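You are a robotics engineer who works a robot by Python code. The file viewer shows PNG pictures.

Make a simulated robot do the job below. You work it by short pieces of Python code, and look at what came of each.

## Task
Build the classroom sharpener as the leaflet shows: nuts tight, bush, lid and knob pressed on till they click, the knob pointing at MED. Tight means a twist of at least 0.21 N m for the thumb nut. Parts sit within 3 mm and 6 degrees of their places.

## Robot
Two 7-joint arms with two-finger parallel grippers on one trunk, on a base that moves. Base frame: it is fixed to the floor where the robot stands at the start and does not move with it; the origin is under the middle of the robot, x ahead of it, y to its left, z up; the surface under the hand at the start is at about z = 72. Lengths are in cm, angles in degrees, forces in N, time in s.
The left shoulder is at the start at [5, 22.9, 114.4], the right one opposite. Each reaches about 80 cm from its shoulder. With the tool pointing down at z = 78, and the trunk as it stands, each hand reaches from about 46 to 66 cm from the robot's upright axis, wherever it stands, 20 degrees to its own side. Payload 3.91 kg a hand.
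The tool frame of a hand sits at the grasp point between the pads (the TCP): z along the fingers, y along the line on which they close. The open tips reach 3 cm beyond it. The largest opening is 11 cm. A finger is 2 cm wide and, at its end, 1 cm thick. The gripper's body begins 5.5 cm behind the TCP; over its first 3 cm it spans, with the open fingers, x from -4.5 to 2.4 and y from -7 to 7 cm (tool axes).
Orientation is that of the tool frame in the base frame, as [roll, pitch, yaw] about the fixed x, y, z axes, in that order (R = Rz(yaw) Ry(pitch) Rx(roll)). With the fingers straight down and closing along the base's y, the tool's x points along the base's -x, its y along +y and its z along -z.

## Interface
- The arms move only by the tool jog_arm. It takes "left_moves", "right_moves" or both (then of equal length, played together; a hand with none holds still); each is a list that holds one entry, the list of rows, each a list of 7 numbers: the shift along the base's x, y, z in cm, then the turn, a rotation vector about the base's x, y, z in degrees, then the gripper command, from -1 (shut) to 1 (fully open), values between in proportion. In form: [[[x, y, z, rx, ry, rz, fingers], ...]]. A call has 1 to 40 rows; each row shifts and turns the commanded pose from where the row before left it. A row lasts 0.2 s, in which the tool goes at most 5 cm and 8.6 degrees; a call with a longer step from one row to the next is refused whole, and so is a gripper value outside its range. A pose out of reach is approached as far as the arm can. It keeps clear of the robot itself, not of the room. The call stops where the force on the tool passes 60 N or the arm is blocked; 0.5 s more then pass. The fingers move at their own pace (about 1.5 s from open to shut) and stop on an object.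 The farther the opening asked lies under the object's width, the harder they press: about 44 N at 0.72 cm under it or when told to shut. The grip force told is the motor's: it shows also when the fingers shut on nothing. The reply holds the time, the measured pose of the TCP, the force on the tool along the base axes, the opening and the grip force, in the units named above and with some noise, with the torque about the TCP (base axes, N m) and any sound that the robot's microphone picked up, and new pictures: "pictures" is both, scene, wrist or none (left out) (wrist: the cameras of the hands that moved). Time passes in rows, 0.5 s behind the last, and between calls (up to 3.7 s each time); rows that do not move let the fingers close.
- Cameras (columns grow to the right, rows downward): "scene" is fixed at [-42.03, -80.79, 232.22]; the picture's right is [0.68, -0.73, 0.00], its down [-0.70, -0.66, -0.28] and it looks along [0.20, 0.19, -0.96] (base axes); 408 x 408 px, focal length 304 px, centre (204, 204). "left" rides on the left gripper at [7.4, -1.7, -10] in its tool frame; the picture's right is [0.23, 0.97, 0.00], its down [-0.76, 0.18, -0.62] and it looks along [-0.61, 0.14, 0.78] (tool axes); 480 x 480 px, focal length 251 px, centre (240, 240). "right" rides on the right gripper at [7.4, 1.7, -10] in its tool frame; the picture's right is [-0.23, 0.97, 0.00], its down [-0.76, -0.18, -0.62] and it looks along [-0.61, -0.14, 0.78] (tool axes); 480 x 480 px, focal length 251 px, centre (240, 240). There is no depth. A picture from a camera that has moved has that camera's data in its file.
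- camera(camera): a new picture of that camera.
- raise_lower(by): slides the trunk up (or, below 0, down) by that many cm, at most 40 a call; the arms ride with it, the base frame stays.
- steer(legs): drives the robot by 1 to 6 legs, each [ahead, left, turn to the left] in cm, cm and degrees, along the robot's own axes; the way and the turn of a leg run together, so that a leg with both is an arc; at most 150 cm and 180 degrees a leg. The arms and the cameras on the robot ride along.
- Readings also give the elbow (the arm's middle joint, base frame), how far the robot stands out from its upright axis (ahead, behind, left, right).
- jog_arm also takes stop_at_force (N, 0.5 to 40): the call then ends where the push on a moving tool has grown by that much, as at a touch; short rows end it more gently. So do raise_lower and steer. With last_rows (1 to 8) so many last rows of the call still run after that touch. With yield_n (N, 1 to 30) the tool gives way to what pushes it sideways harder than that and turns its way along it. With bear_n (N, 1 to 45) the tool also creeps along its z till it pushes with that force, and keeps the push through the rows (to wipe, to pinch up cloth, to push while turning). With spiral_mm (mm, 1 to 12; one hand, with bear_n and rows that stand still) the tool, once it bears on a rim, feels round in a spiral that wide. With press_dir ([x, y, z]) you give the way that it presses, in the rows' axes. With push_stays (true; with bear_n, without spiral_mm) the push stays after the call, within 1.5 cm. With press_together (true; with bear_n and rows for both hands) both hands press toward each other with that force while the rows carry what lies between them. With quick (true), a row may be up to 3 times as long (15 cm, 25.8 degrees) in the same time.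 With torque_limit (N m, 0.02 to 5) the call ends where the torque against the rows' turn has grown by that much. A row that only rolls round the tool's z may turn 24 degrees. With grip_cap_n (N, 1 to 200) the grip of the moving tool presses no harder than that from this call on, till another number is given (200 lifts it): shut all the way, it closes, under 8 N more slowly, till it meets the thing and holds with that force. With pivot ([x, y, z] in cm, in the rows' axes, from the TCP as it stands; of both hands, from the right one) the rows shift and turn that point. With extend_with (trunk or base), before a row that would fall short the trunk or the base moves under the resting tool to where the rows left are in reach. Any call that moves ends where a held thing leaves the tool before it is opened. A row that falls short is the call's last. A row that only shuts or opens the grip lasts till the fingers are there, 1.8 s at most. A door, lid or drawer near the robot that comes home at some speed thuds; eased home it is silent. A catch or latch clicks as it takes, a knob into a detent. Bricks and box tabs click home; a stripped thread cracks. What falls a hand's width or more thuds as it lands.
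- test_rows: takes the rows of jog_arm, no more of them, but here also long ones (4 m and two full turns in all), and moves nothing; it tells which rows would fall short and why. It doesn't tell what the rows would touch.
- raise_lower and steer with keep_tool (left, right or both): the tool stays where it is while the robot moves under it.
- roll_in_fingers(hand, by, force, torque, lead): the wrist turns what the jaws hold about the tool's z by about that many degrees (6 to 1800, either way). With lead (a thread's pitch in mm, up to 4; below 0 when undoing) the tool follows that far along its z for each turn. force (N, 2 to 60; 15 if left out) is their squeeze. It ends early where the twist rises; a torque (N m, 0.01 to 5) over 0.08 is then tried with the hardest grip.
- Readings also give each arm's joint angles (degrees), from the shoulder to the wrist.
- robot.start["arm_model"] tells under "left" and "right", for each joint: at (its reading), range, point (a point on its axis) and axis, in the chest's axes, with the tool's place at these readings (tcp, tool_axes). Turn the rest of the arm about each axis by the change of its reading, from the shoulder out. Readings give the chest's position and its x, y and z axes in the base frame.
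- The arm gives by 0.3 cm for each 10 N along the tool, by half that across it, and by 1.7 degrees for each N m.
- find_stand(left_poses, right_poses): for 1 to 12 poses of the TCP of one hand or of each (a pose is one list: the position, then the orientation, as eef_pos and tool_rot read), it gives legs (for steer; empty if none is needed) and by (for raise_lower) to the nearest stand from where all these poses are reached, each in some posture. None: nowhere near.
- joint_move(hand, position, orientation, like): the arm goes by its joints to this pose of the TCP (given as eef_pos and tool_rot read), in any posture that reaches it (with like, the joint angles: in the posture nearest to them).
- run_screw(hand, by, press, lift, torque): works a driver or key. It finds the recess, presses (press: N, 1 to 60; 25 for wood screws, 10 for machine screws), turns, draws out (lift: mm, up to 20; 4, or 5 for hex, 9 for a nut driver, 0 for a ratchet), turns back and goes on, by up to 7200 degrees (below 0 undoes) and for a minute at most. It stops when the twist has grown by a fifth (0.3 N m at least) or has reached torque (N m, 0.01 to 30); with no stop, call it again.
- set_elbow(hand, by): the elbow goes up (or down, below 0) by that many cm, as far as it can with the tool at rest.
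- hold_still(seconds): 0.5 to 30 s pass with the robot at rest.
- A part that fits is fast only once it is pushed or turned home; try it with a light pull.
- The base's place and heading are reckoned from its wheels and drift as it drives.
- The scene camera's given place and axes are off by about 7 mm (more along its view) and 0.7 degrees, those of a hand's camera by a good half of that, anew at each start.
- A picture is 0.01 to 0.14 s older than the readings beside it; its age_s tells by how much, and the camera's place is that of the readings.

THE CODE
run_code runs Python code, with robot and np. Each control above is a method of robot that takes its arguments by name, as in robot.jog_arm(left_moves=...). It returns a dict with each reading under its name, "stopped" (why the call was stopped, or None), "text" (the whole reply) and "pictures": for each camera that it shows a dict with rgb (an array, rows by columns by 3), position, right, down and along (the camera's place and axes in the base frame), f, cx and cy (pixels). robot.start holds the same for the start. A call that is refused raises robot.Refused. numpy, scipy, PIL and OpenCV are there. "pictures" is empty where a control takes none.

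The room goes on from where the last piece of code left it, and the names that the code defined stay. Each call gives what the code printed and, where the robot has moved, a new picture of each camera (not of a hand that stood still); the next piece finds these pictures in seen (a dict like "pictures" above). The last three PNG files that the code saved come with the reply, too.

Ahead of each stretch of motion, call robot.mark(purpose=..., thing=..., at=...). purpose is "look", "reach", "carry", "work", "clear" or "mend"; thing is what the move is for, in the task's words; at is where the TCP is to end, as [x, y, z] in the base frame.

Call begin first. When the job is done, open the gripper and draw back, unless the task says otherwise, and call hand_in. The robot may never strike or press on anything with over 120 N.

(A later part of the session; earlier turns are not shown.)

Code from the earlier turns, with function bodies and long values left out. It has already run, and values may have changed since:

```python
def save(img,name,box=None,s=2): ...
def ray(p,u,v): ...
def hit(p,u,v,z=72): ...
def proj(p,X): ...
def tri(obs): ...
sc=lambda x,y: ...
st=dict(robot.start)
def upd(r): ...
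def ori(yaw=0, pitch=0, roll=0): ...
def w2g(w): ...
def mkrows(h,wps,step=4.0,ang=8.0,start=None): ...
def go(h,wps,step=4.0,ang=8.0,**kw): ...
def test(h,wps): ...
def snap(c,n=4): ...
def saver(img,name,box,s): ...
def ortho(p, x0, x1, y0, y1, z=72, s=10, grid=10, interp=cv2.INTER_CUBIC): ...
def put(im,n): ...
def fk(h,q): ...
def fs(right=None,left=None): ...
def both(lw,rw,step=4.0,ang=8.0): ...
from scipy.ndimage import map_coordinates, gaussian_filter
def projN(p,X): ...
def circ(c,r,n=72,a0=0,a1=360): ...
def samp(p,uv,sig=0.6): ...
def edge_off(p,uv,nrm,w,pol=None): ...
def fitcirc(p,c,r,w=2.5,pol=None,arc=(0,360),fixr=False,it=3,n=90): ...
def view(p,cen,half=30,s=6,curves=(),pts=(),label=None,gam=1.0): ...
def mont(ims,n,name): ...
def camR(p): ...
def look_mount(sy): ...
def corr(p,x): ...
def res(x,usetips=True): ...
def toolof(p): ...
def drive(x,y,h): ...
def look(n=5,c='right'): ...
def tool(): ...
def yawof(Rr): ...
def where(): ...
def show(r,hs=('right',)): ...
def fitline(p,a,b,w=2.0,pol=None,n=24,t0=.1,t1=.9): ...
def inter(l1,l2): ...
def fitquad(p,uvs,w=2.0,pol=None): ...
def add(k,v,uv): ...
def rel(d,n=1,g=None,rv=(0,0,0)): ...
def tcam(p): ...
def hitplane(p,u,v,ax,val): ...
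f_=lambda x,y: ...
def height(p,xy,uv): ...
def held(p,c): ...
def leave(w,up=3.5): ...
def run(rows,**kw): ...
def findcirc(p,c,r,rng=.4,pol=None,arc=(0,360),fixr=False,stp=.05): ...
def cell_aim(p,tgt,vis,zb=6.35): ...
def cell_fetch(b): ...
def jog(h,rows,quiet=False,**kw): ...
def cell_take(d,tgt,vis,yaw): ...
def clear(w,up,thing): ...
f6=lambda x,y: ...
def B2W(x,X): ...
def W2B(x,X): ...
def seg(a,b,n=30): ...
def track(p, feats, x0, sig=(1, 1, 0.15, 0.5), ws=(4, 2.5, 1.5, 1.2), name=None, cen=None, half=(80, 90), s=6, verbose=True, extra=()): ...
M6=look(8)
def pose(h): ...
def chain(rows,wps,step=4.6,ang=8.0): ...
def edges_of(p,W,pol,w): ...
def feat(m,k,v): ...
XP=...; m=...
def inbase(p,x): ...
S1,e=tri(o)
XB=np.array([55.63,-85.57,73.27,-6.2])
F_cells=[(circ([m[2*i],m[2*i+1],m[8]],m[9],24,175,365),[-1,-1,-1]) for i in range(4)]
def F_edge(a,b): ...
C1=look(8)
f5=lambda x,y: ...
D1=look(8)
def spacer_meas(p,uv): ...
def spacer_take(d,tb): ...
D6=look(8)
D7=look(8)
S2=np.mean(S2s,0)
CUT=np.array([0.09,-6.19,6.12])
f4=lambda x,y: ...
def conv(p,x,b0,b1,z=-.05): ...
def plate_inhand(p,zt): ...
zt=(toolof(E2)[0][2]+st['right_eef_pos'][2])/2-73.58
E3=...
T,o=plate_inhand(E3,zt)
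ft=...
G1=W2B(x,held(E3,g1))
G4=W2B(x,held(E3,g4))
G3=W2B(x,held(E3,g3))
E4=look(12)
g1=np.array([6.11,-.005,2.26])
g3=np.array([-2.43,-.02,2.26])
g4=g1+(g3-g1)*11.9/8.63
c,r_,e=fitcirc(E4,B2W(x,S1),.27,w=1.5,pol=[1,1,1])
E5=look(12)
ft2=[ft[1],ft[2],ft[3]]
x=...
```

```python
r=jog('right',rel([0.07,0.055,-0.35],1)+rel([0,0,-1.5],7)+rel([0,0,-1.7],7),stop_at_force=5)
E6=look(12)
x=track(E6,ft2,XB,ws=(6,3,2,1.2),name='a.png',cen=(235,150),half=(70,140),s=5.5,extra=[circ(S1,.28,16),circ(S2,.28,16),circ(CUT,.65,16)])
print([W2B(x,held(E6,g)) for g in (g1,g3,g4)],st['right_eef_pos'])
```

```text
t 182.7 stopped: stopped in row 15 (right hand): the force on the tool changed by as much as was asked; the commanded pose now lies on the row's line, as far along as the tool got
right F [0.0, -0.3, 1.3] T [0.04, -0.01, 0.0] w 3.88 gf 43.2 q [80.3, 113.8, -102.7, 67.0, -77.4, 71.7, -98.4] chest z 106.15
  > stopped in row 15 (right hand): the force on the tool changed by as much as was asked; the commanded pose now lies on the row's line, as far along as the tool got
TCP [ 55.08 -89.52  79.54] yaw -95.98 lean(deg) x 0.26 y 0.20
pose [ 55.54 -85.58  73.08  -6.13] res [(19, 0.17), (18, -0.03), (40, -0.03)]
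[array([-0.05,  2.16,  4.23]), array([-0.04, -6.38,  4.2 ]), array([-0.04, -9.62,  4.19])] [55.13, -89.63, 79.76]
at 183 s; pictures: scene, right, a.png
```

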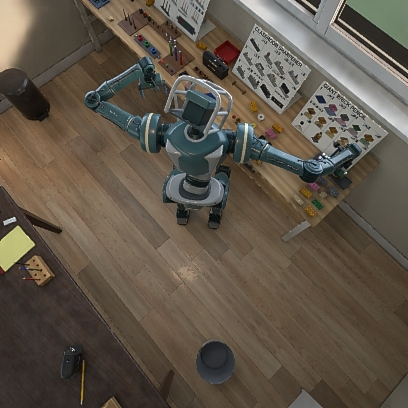

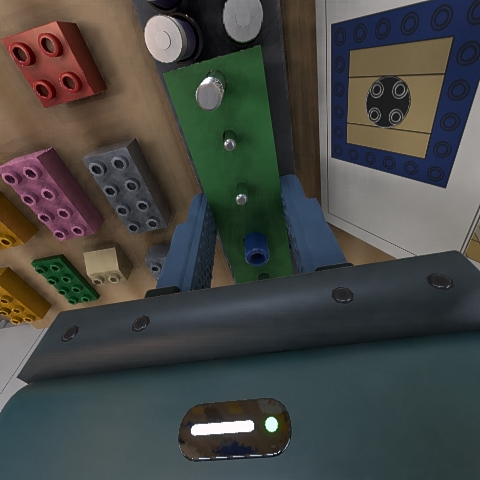

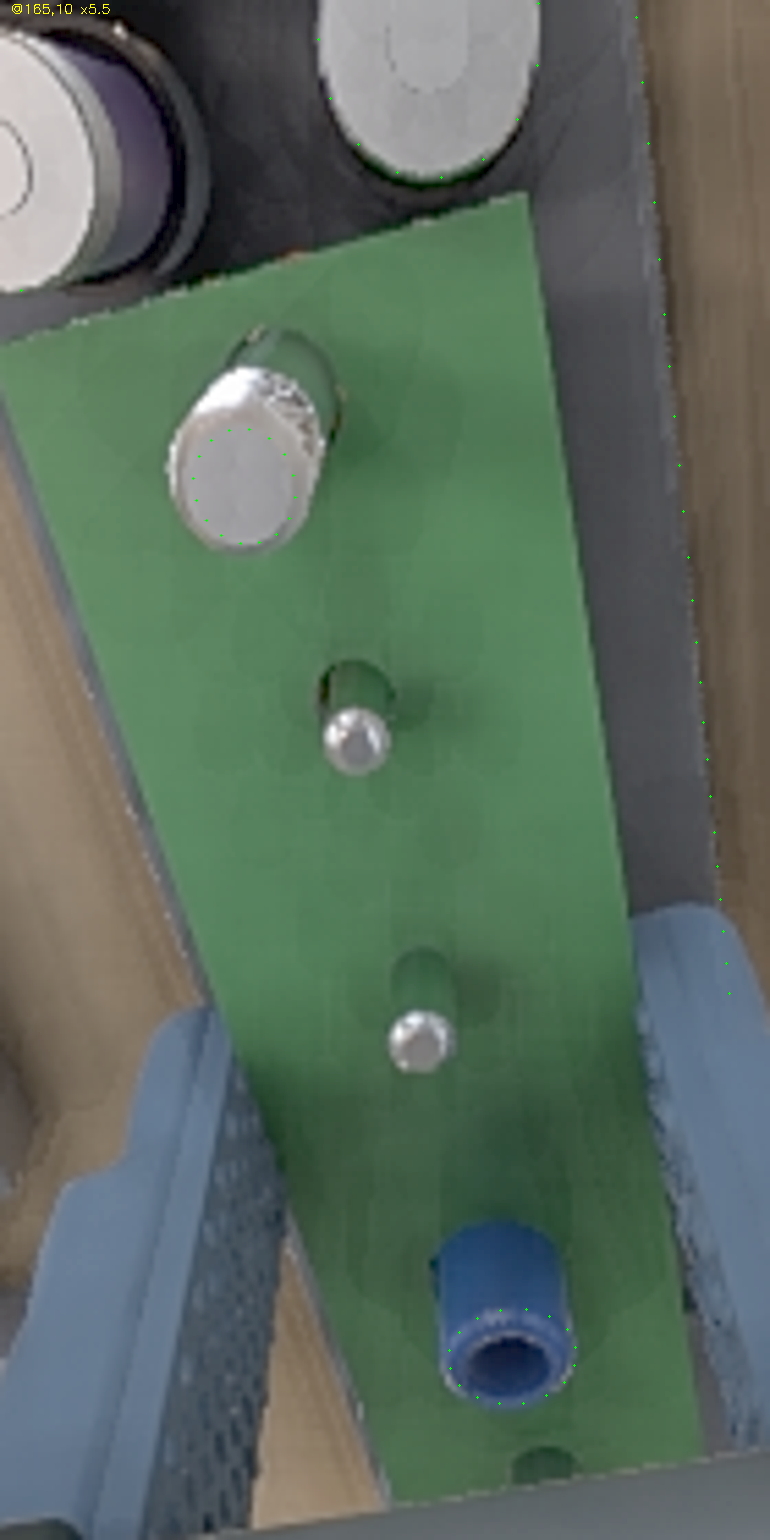

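```python
clear(5.0,5.6,'green plate')
E7=look(12)
x=track(E7,[(circ([m[6],m[7],m[8]],.7,30),[-1,-1,-1]),(circ([m[4],m[5],m[8]],.7,20,90,270),[-1,-1,-1])]+F_edge(5,-8),XB,ws=(6,3,2,1.2),name='b.png',cen=(240,135),half=(70,130),s=5.5,extra=[circ(S1,.28,16),circ(S2,.28,16),circ(CUT,.65,16)]);XP['E7']=x;XP['E6']=track(E6,ft2,XB,ws=(6,3,2,1.2),verbose=False)
cr=[findcirc(p,hit(p,*uv,72.7),.3,rng=.2,pol=[1,0,0])[0] for p,uv in ((C1,(338,108)),(D1,(184.3,206)),(D7,(235.5,216)))];print(cr)
b=np.mean(cr,0)
robot.mark(purpose='reach',thing='red gear',at=[b[0],b[1],75.1])
r=run(chain([],[([54.5,-82,86],None,w2g(3.8)),([53,-74,86],None),([47,-38,85],ori(-96)),([b[0]+.3,b[1]-3,81.5],None,None,3.4),([b[0],b[1],78.8],None,None,2.1)]))
G1=look(10); put(view(G1,(245,170),(110,90),6),'a.png')
```

```text
pose [ 55.59 -85.76  73.21  -6.07] res [(30, 0.25), (20, 0.11), (26, -0.15), (29, 0.07)]
[array([ 45.2 , -25.27,  72.7 ]), array([ 45.32, -25.21,  72.7 ]), array([ 45.39, -25.21,  72.7 ])]
t 188.0 stopped: None
right F [1.3, -0.4, -0.4] T [-0.02, -0.03, -0.05] w 3.77 gf 0.0 q [71.3, 45.2, -83.7, 112.9, -104.5, 89.2, 18.0] chest z 106.27
TCP [ 45.43 -25.45  78.65] yaw -96.04 lean(deg) x -0.09 y -0.52
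at 188 s; pictures: scene, right, b.png, a.png
```

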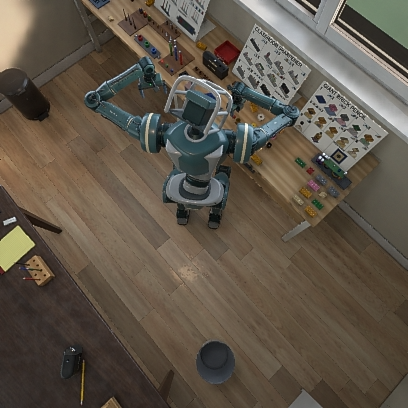

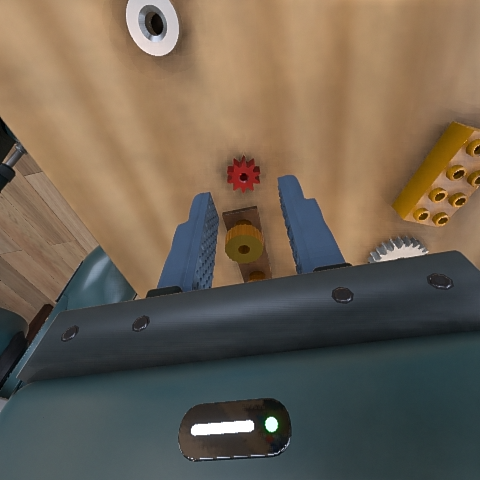

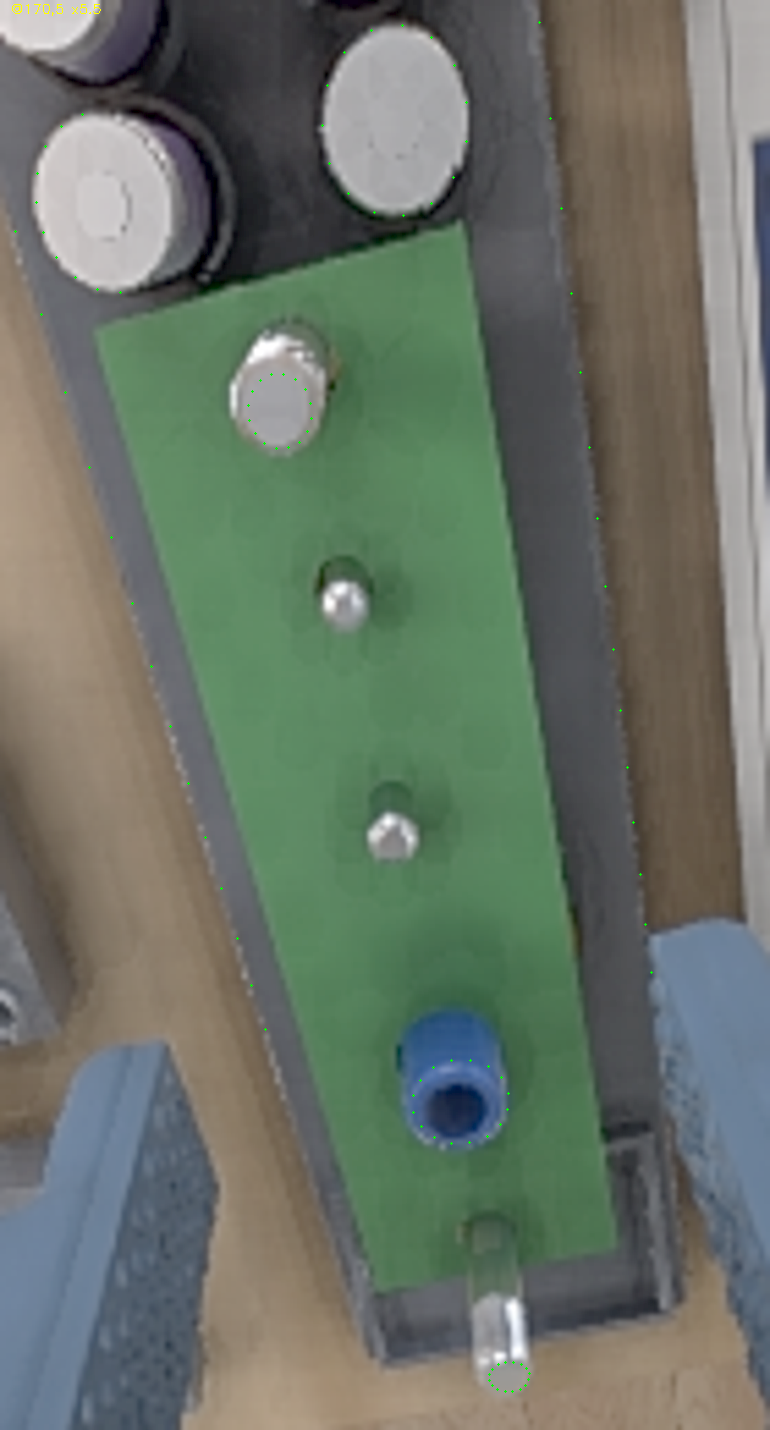

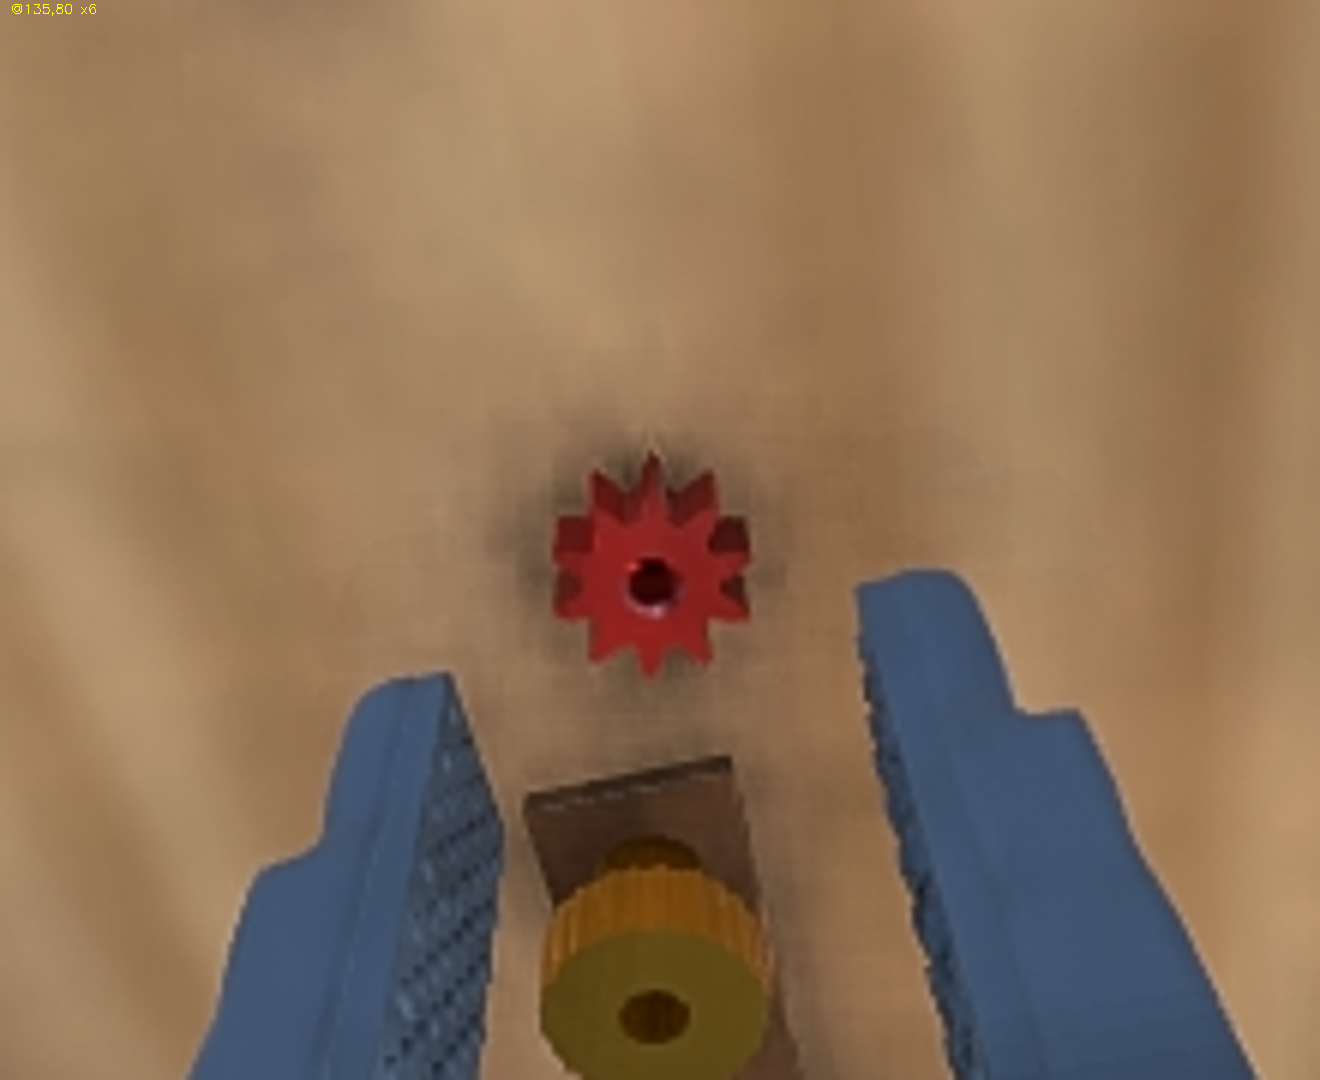

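```python
def gear_fit(p,c,N,rp,col,arc=(0,360),rng=.25):
    # centre and phase (angle of a tooth, degrees) from the colour round the pitch circle
    col=np.array(col,float);c=np.array(c,float)
    a=np.radians(np.arange(arc[0],arc[1],1.0))
    def ring(cc,r): return samp(p,projN(p,cc+np.stack([r*np.cos(a),r*np.sin(a),0*a],1)))@col
    def phase(cc):
        v=sum(ring(cc,r) for r in (rp-.08,rp,rp+.08));v=v-gaussian_filter(v,360/N*.7,mode='wrap' if arc[1]-arc[0]==360 else 'nearest');z=(v*np.exp(1j*N*a)).mean();return np.degrees(np.angle(z))/N,abs(z)
    return phase(c)
def teeth(c,N,r,ph): 
    a=np.radians(ph+np.arange(N)*360/N); return np.array(c,float)+np.stack([r*np.cos(a),r*np.sin(a),0*a],1)
ZG=72.75
c,r_,e=fitcirc(G1,hit(G1,135+653/6,80+583/6,ZG),.3,w=1.5,pol=[1,0,0]);print(c,r_,e)
tips=[(655,492),(715,510),(748,555),(748,617),(708,663),(649,678),(593,660),(557,614),(556,553),(594,507)]
Tp=np.array([hit(G1,135+u/6,80+v/6,ZG) for u,v in tips]);cg=Tp.mean(0);print(cg,np.linalg.norm(Tp-cg,axis=1))
ph=np.degrees(np.angle(np.exp(10j*np.arctan2(*(Tp-cg).T[1::-1])).mean()))/10;print(ph,gear_fit(G1,c,10,1.0,[1,-1.2,0],arc=(180,360)))
print(height(G1,hit(G1,135+652/6,80+452/6,72.0),(135+655/6,80+492/6)))
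put(view(G1,c,25,14,[teeth(c,10,1.2,ph),circ(c,r_,16)]),'a.png')
```

```text
[ 45.32 -25.39  72.75] 0.27101515969713075 0.1703443054256485
[ 45.29 -25.42  72.75] [1.1  1.13 1.13 1.16 1.16 1.15 1.14 1.14 1.15 1.14]
-2.0134862351588447 (np.float64(-2.5966976552170853), np.float64(41.978286687796384))
[ 45.72 -24.23  73.16]
at 188 s; pictures: a.png
```

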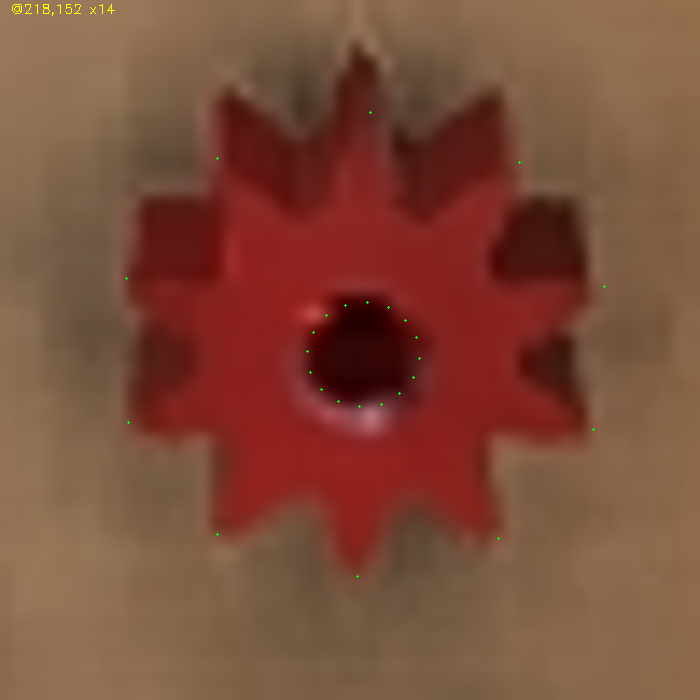

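```python
def take_flat(p,c,yaw,z,w,off=(0,0)):
    t0,Q=toolof(p); Qn=ori(yaw); d=np.array([c[0],c[1],z])-Qn.apply([off[0],off[1],0])-t0; d[2]=z-(t0[2]+st['right_eef_pos'][2])/2
    rv=(Qn*Q.inv()).as_rotvec(degrees=True); n=max(2,int(np.ceil(np.linalg.norm(rv)/8)))
    return jog('right',rel([d[0],d[1],d[2]+1.5],n,rv=rv)+rel([0,0,-1.5],2)+rel([0,0,0],1,g=w2g(w)))
r=take_flat(G1,[45.30,-25.40],-110.3,75.2,1.5)
G2=look(10);T=tcam(G2)
zb=(toolof(G2)[0][2]+st['right_eef_pos'][2])/2-72; zt=zb-.85
c,r_,e=findcirc(T,[0,0,zt],.28,rng=.3,pol=[1,0,0]);print(c,r_,e,zb)
ph=gear_fit(T,c,10,1.0,[1,-1.2,0],arc=(126,234));print(ph)
put(view(T,c,40,10,[teeth(c,10,1.17,ph[0]),circ(c,r_,16),teeth(c+[0,0,.85],10,1.17,ph[0])]),'a.png')
```

```text
t 190.1 stopped: None
right F [-0.7, 0.2, -0.3] T [-0.05, 0.0, 0.0] w 2.13 gf 39.0 q [66.6, 44.6, -84.5, 111.4, -109.6, 85.6, 31.9] chest z 106.27
TCP [ 45.16 -25.14  75.2 ] yaw -110.41 lean(deg) x 0.10 y 0.34
[-0.01 -0.04  2.33] 0.2948010319752935 0.22049276483550673 3.177503965895312
(np.float64(-1.79178347944869), np.float64(31.401919287949898))
at 190 s; pictures: scene, right, a.png
```

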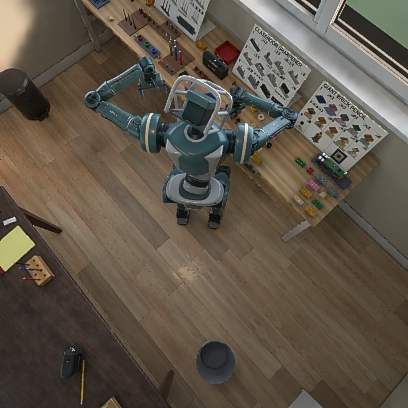

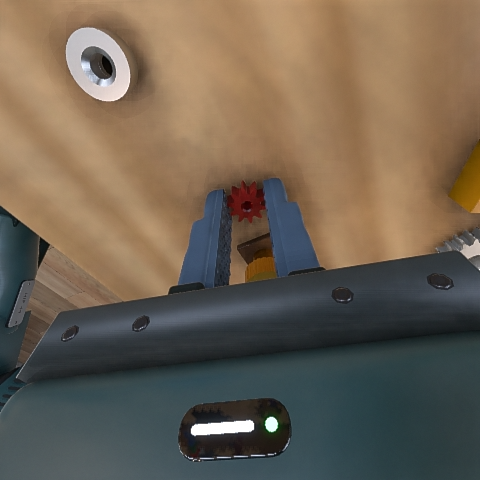

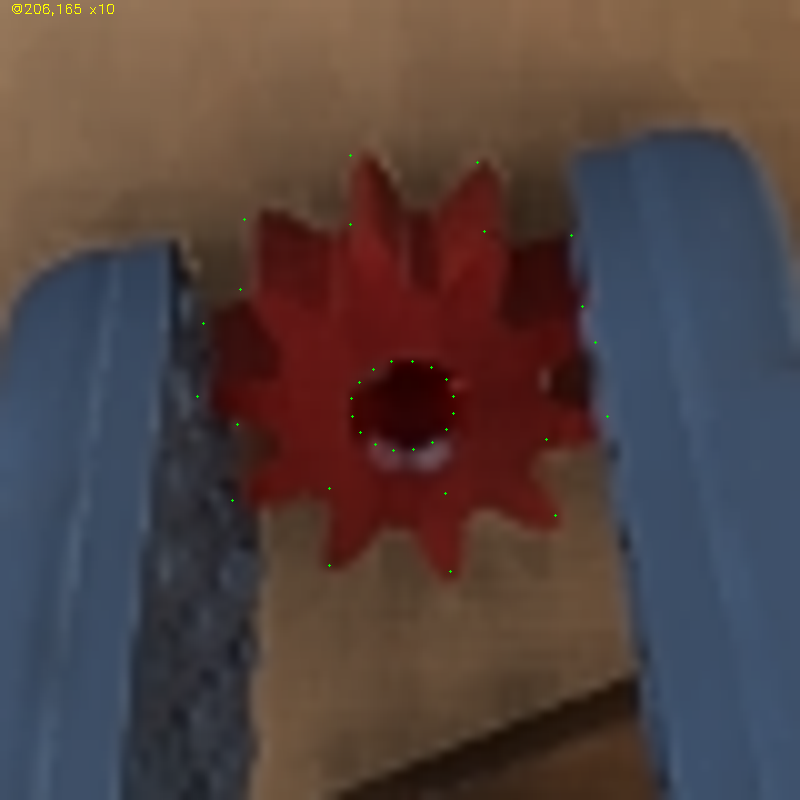

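```python
ib=lambda k,p:inbase(p,XP[k])
SH,e=tri([(ib('E6',E6),165+356/5.5,10+742/5.5),(ib('E7',E7),170+345/5.5,5+607/5.5),(inbase(D6,track(D6,F_cells+F_edge(7.5,-.5),XB,ws=(7,4,2,1.2),verbose=False)),195+441/8,80+918/8),(ib('M6',M6),214+450/16,133+895/16)]);print('shaft',SH,e)
print(hit(ib('E6',E6),165+356/5.5,10+742/5.5,SH[2]),hit(ib('E7',E7),170+345/5.5,5+607/5.5,SH[2]))
print('pin',tri([(ib('E6',E6),165+421/5.5,10+1044/5.5),(ib('E7',E7),170+392/5.5,5+841/5.5)]),hit(ib('E6',E6),165+421/5.5,10+1044/5.5,5.65),hit(ib('E7',E7),170+392/5.5,5+841/5.5,5.65))
hc=np.array([-0.02,-0.02,zb])
t=B2W(XB,SH)-ori(-96.2).apply(hc)
robot.mark(purpose='carry',thing='red gear',at=[t[0],t[1],81])
p0=pose('right')[0]
r=run(chain(rel([0,0,4],1),[(p0+[1,-3,8],None),([50,-50,86.3],None),([t[0]+.5,t[1]+10,86.5],ori(-96.2)),([t[0],t[1]+.8,86.0],None,None,3.2),([t[0],t[1],t[2]+1.8],None,None,1.0)]))
G3=look(12)
x=track(G3,F_cells+F_edge(7.5,3.3)+[(circ(S1,.28,20,175,365),None)][:0],XB,ws=(7,4,2,1.2),name='a.png',cen=(245,150),half=(70,90),s=7,extra=[circ(S1,.28,16),circ(SH,.2,12)])
print(B2W(x,SH)-held(G3,hc))
```

```text
shaft [0.02 0.02 5.77] [array([ 0. , -0.2]), array([0.1, 0.2]), array([0.3, 0.3]), array([-0.4, -0.4])]
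[0.02 0.01 5.77] [0.02 0.03 5.77]
pin (array([-0.04, -2.56,  5.95]), [array([ 0.1, -0. ]), array([-0.1,  0. ])]) [-0.08 -2.72  5.65] [-0.06 -2.67  5.65]
t 194.5 stopped: None
right F [-0.8, -0.6, -0.7] T [0.0, -0.01, 0.01] w 2.13 gf 38.6 q [76.6, 116.5, -92.1, 77.1, -81.0, 77.9, -89.3] chest z 106.4
TCP [ 55.65 -85.66  83.93] yaw -96.25 lean(deg) x -0.14 y 0.08
pose [ 55.64 -85.53  73.21  -6.01] res [(21, -0.05), (24, -0.04), (21, 0.07), (24, 0.07), (30, 0.17), (30, -0.06)]
[ 0.05  0.15 -1.77]
at 195 s; pictures: scene, right, a.png
```

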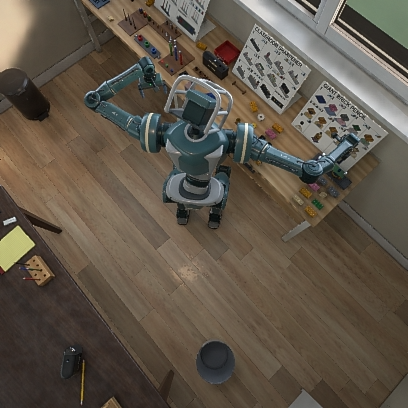

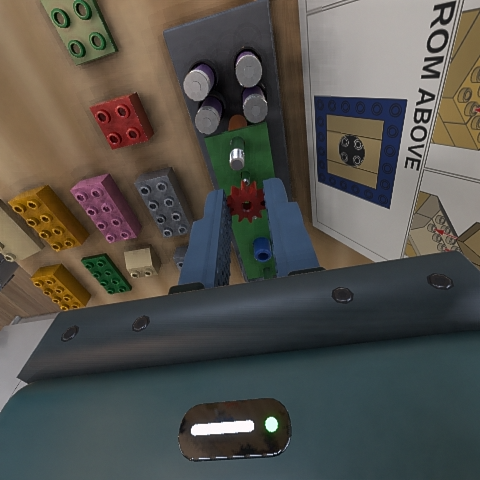

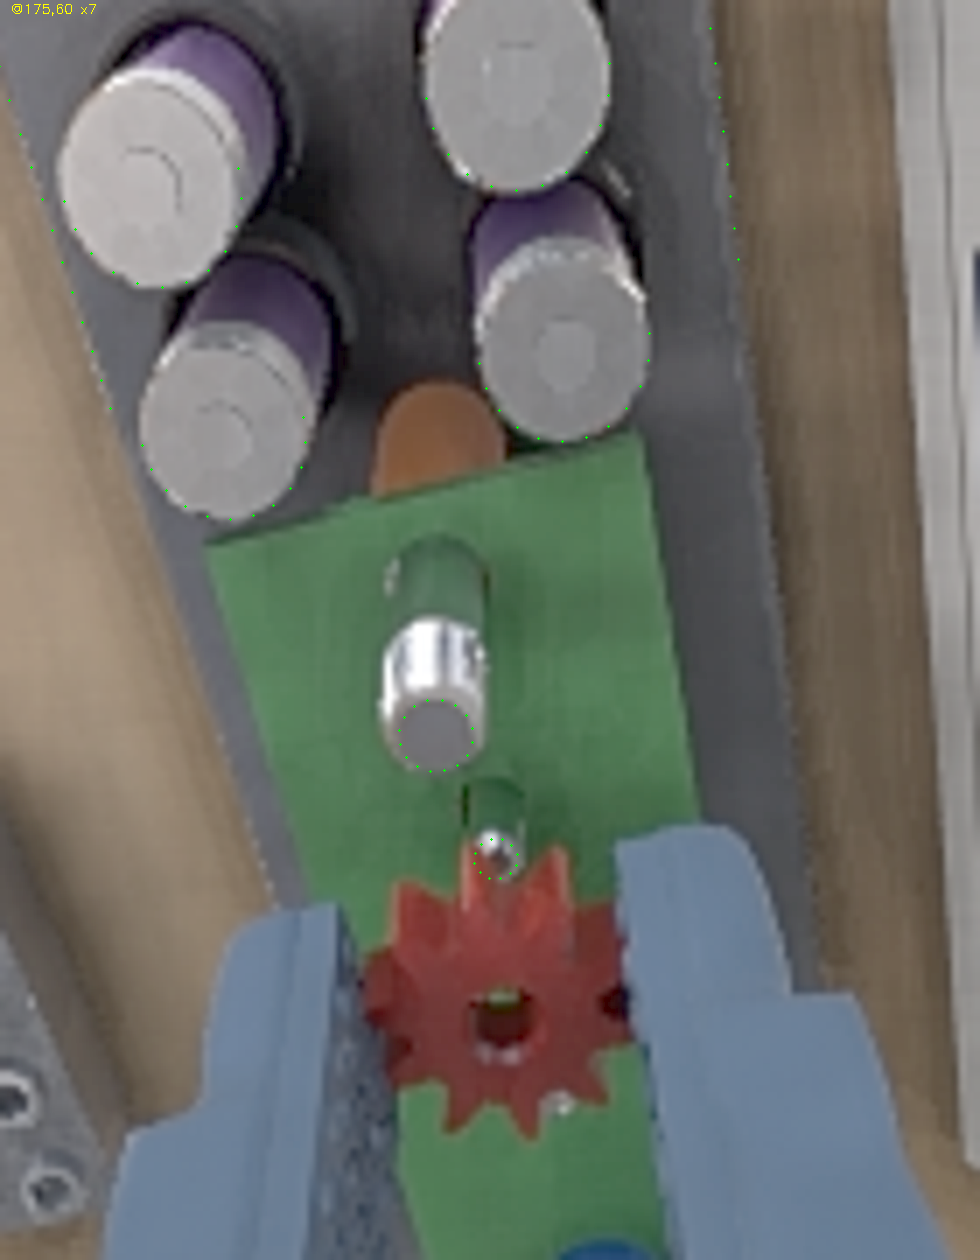

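```python
T=tcam(G3);print('bottom hole far edge',hit(T,175+503/7,60+1002/7,zb),'top near edge',hit(T,175+501/7,60+988/7,zt),'top far',hit(T,175+502/7,60+1050/7,zt))
robot.mark(purpose='work',thing='red gear',at=[55.68,-85.5,81])
r=jog('right',rel([0.05,0.15,-0.7],1)+rel([0,0,-0.65],2))
G4=look(12)
x=track(G4,F_cells+F_edge(7.5,3.3),XB,ws=(7,4,2,1.2),name='a.png',cen=(245,160),half=(50,70),s=9,extra=[circ(S1,.28,16),circ(SH,.2,12)])
d=B2W(x,SH)-held(G4,hc);print(d)
```

```text
bottom hole far edge [-0.35 -0.06  3.18] top near edge [0.27 0.03 2.33] top far [-0.3  -0.08  2.33]
t 195.5 stopped: None
right F [0.3, -0.1, 1.1] T [0.01, 0.02, -0.01] w 2.13 gf 39.0 q [76.6, 115.8, -94.6, 76.9, -80.4, 75.4, -89.2] chest z 106.4
TCP [ 55.75 -85.36  82.58] yaw -96.24 lean(deg) x -0.16 y 0.14
pose [ 55.71 -85.43  73.27  -5.83] res [(19, -0.06), (24, -0.17), (22, 0.06), (24, 0.09), (25, 0.09), (29, -0.04)]
[ 0.01 -0.05 -0.36]
at 195 s; pictures: scene, right, a.png
```

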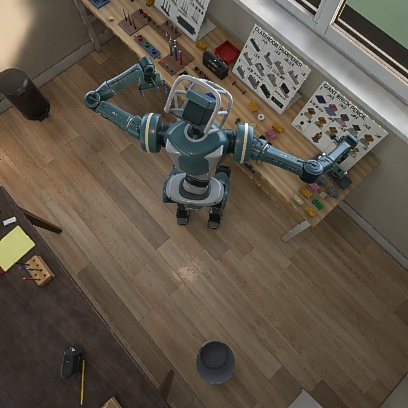

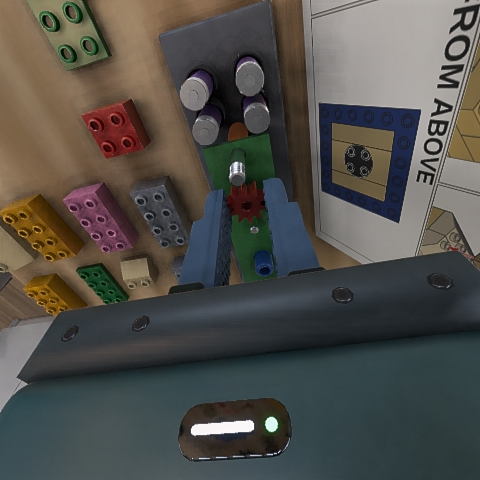

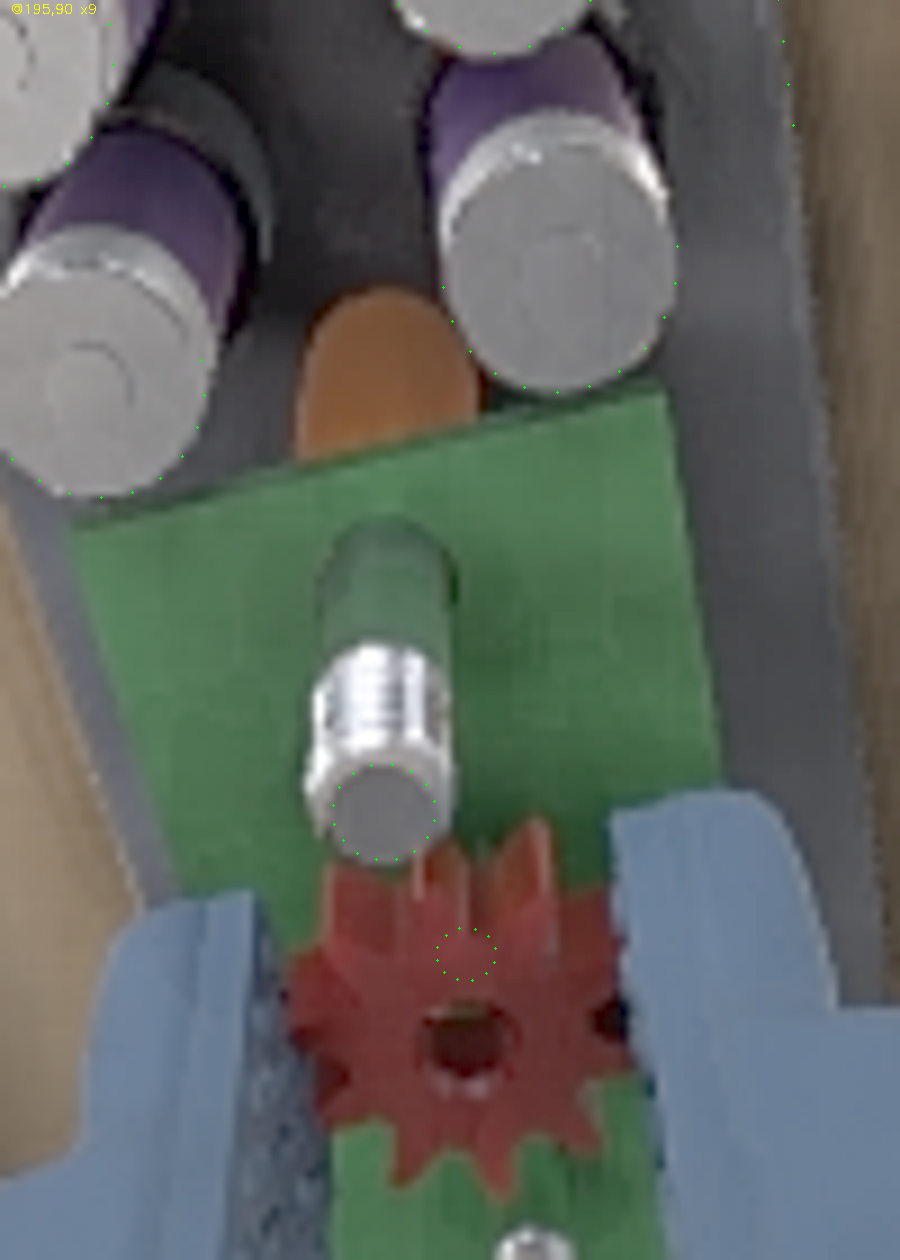

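```python
r=jog('right',rel([0.01,-0.02,-2.15],11),stop_at_force=4)
G5=look(12)
x=track(G5,F_cells+F_edge(7.5,3.3),XB,ws=(7,4,2,1.2),name='a.png',cen=(245,180),half=(50,70),s=9,extra=[circ(S1,.28,16),circ(SH,.2,12)])
print(W2B(x,held(G5,hc)))
```

```text
t 196.9 stopped: stopped in row 5 (right hand): the force on the tool changed by as much as was asked; the commanded pose now lies on the row's line, as far along as the tool got
right F [0.2, 0.0, 0.2] T [-0.02, 0.02, 0.01] w 2.13 gf 38.8 q [76.5, 115.5, -95.4, 76.8, -80.1, 74.5, -89.2] chest z 106.4
  > stopped in row 5 (right hand): the force on the tool changed by as much as was asked; the commanded pose now lies on the row's line, as far along as the tool got
TCP [ 55.64 -85.45  82.19] yaw -96.30 lean(deg) x -0.19 y 0.11
pose [ 55.55 -85.54  73.36  -6.04] res [(19, 0.12), (24, -0.06), (22, 0.08), (24, 0.1), (26, -0.01), (30, -0.09)]
[0.05 0.08 5.65]
at 197 s; pictures: scene, right, a.png
```

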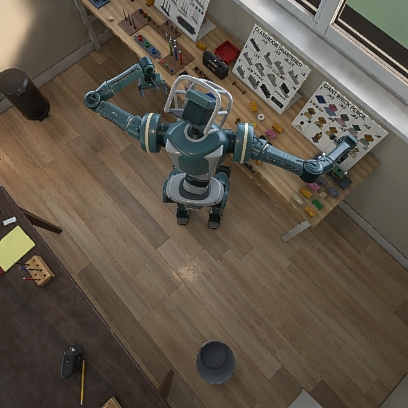

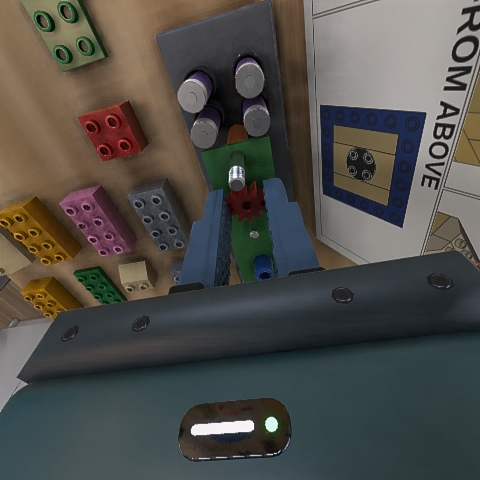

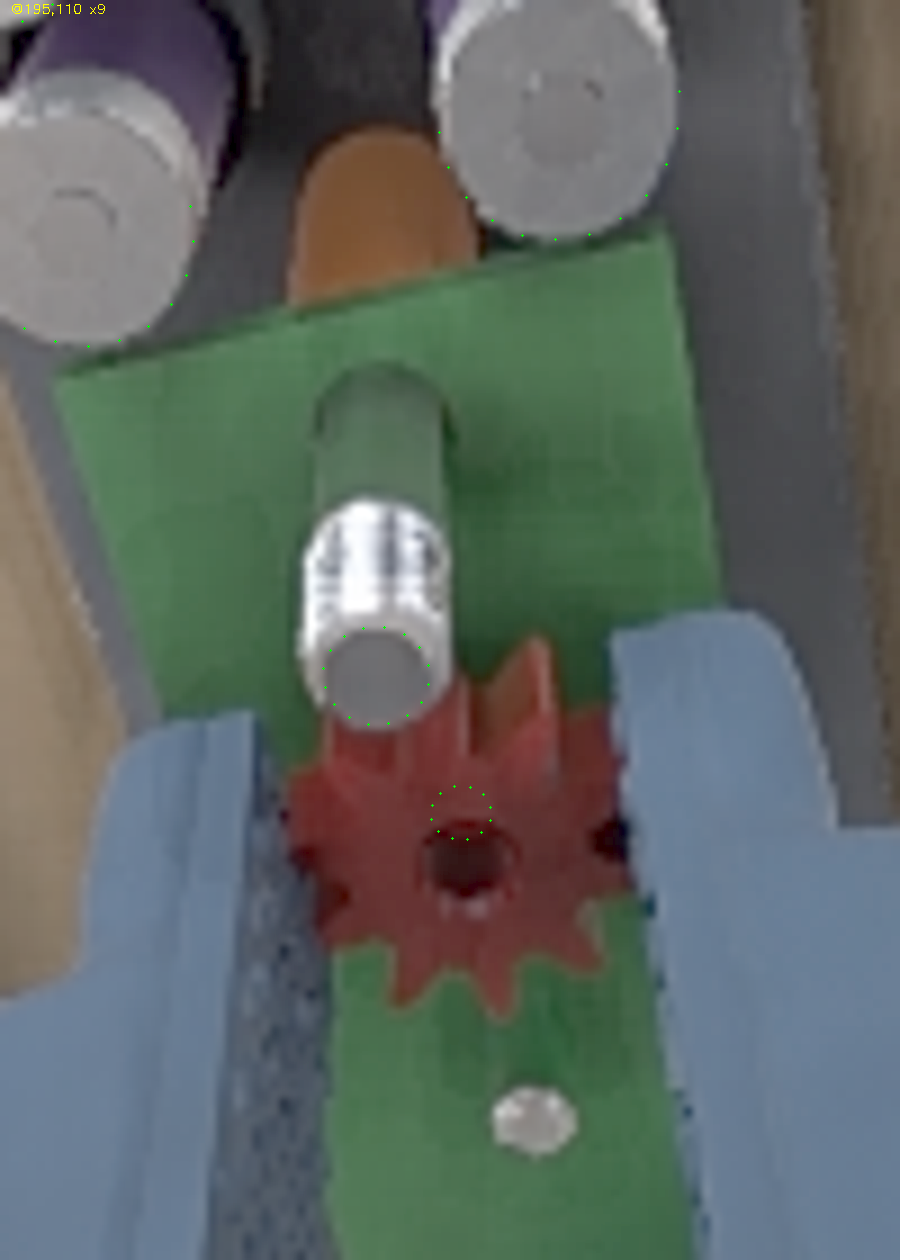

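```python
r=jog('right',rel([0,0,0],3),bear_n=6,spiral_mm=2)
G6=look(12)
x=track(G6,F_cells+F_edge(7.5,3.3),XB,ws=(7,4,2,1.2),name='a.png',cen=(245,180),half=(50,70),s=9,extra=[circ(S1,.28,16),circ(SH,.2,12)])
print(W2B(x,held(G6,hc)))
```

```text
t 215.0 stopped: None
right F [2.4, -0.6, 6.2] T [0.01, -0.07, 0.0] w 2.13 gf 39.7 q [71.1, 115.0, -95.8, 76.7, -76.3, 69.6, -89.2] chest z 106.4
  > the right tool went since the first touch: [-0.13, -0.07, 0.0]
TCP [ 55.51 -85.45  81.03] yaw -97.25 lean(deg) x 0.30 y 0.06
pose [ 55.56 -85.45  73.33  -6.03] res [(19, 0.05), (24, -0.06), (19, 0.05), (24, 0.12), (27, 0.17), (29, -0.05)]
[-0.05 -0.02  4.52]
at 215 s; pictures: scene, right, a.png
```

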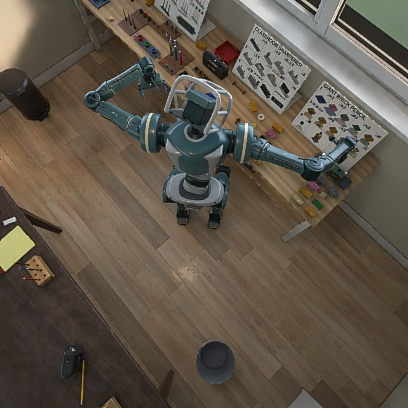

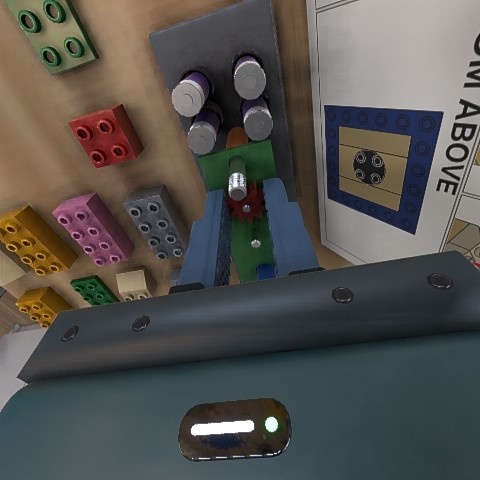

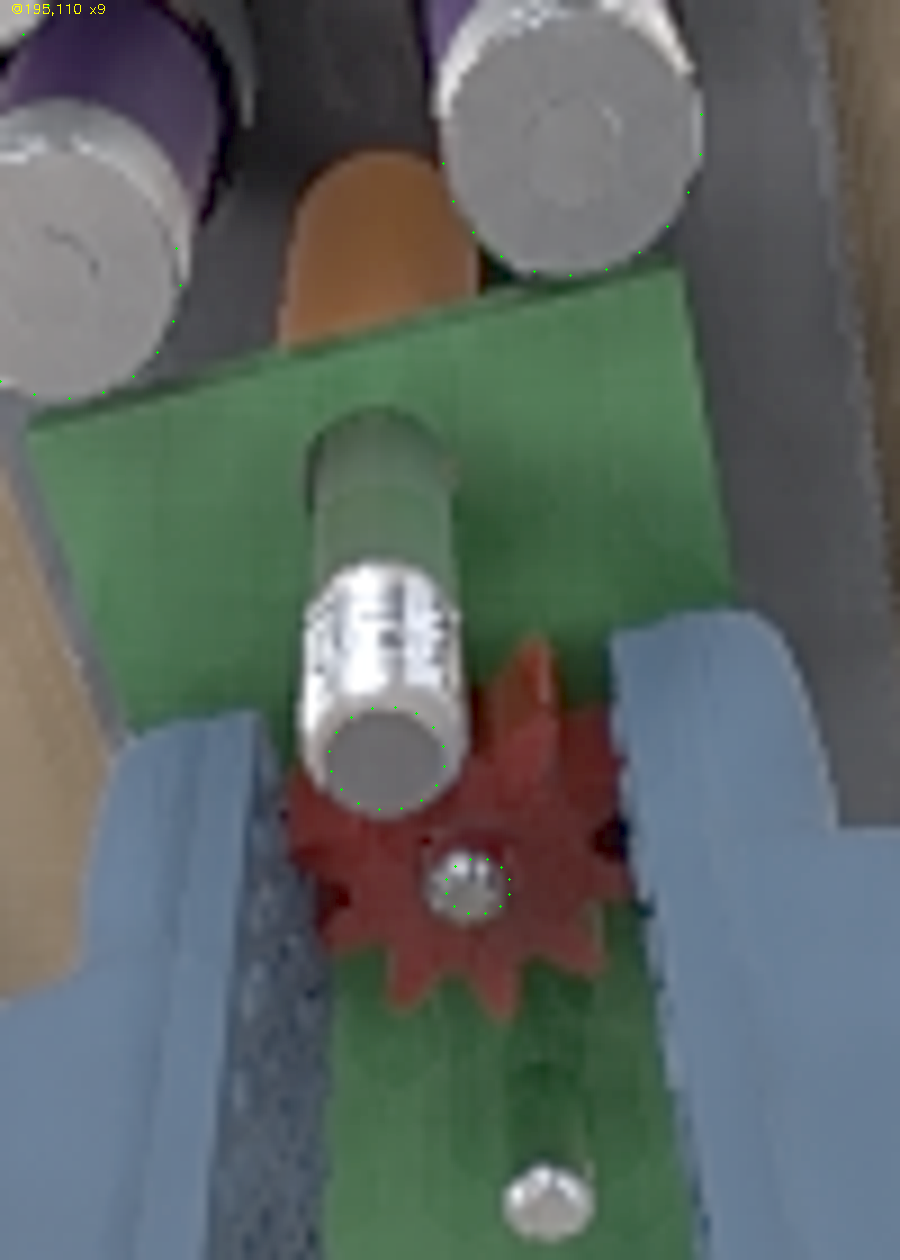

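```python
clear(3.1,4.3,'red gear')
G7=look(12)
x=track(G7,F_cells+F_edge(7.5,3.3)+F_edge(2,-3),XB,ws=(7,4,2,1.2));XP['G7']=x
Gb=inbase(G7,x)
phR=gear_fit(Gb,[0,0,5.35],10,1.0,[1,-1.2,0],arc=(180,360));print(phR)
put(view(Gb,(245,185),(50,70),9,[teeth([0,0,5.35],10,1.17,phR[0]),circ([-.05,-2.6,5.85],.2,12),circ(CUT,.65,16)],gam=.6),'b.png')
b=hit(C1,380.5,227,72.8)+[.1,0,0];print(b)
robot.mark(purpose='reach',thing='yellow gear',at=[b[0],b[1],75.2])
r=run(chain([],[([54.8,-80,86],None,w2g(5.0)),([53.5,-73,86],None),([50,-50,85],ori(-96)),([b[0]+.3,b[1]-3,81.5],None,None,3.4),([b[0],b[1],78.8],None,None,2.1)]))
H1=look(10); put(view(H1,(245,170),(130,90),5),'a.png')
```

```text
pose [ 55.7  -85.56  73.35  -6.01] res [(20, -0.03), (24, -0.03), (22, 0.1), (24, -0.05), (30, -0.05), (29, -0.05), (28, 0.19), (30, 0.09)]
(np.float64(15.276968391901908), np.float64(26.563956635845994))
[ 48.22 -37.57  72.8 ]
t 219.7 stopped: None
right F [-0.1, -0.1, 0.3] T [-0.01, -0.02, -0.02] w 5.01 gf 0.0 q [61.6, 70.0, -76.3, 124.2, -104.8, 84.5, 4.2] chest z 106.38
TCP [ 47.96 -37.79  78.44] yaw -95.72 lean(deg) x -0.28 y 0.18
at 220 s; pictures: scene, right, b.png, a.png
```

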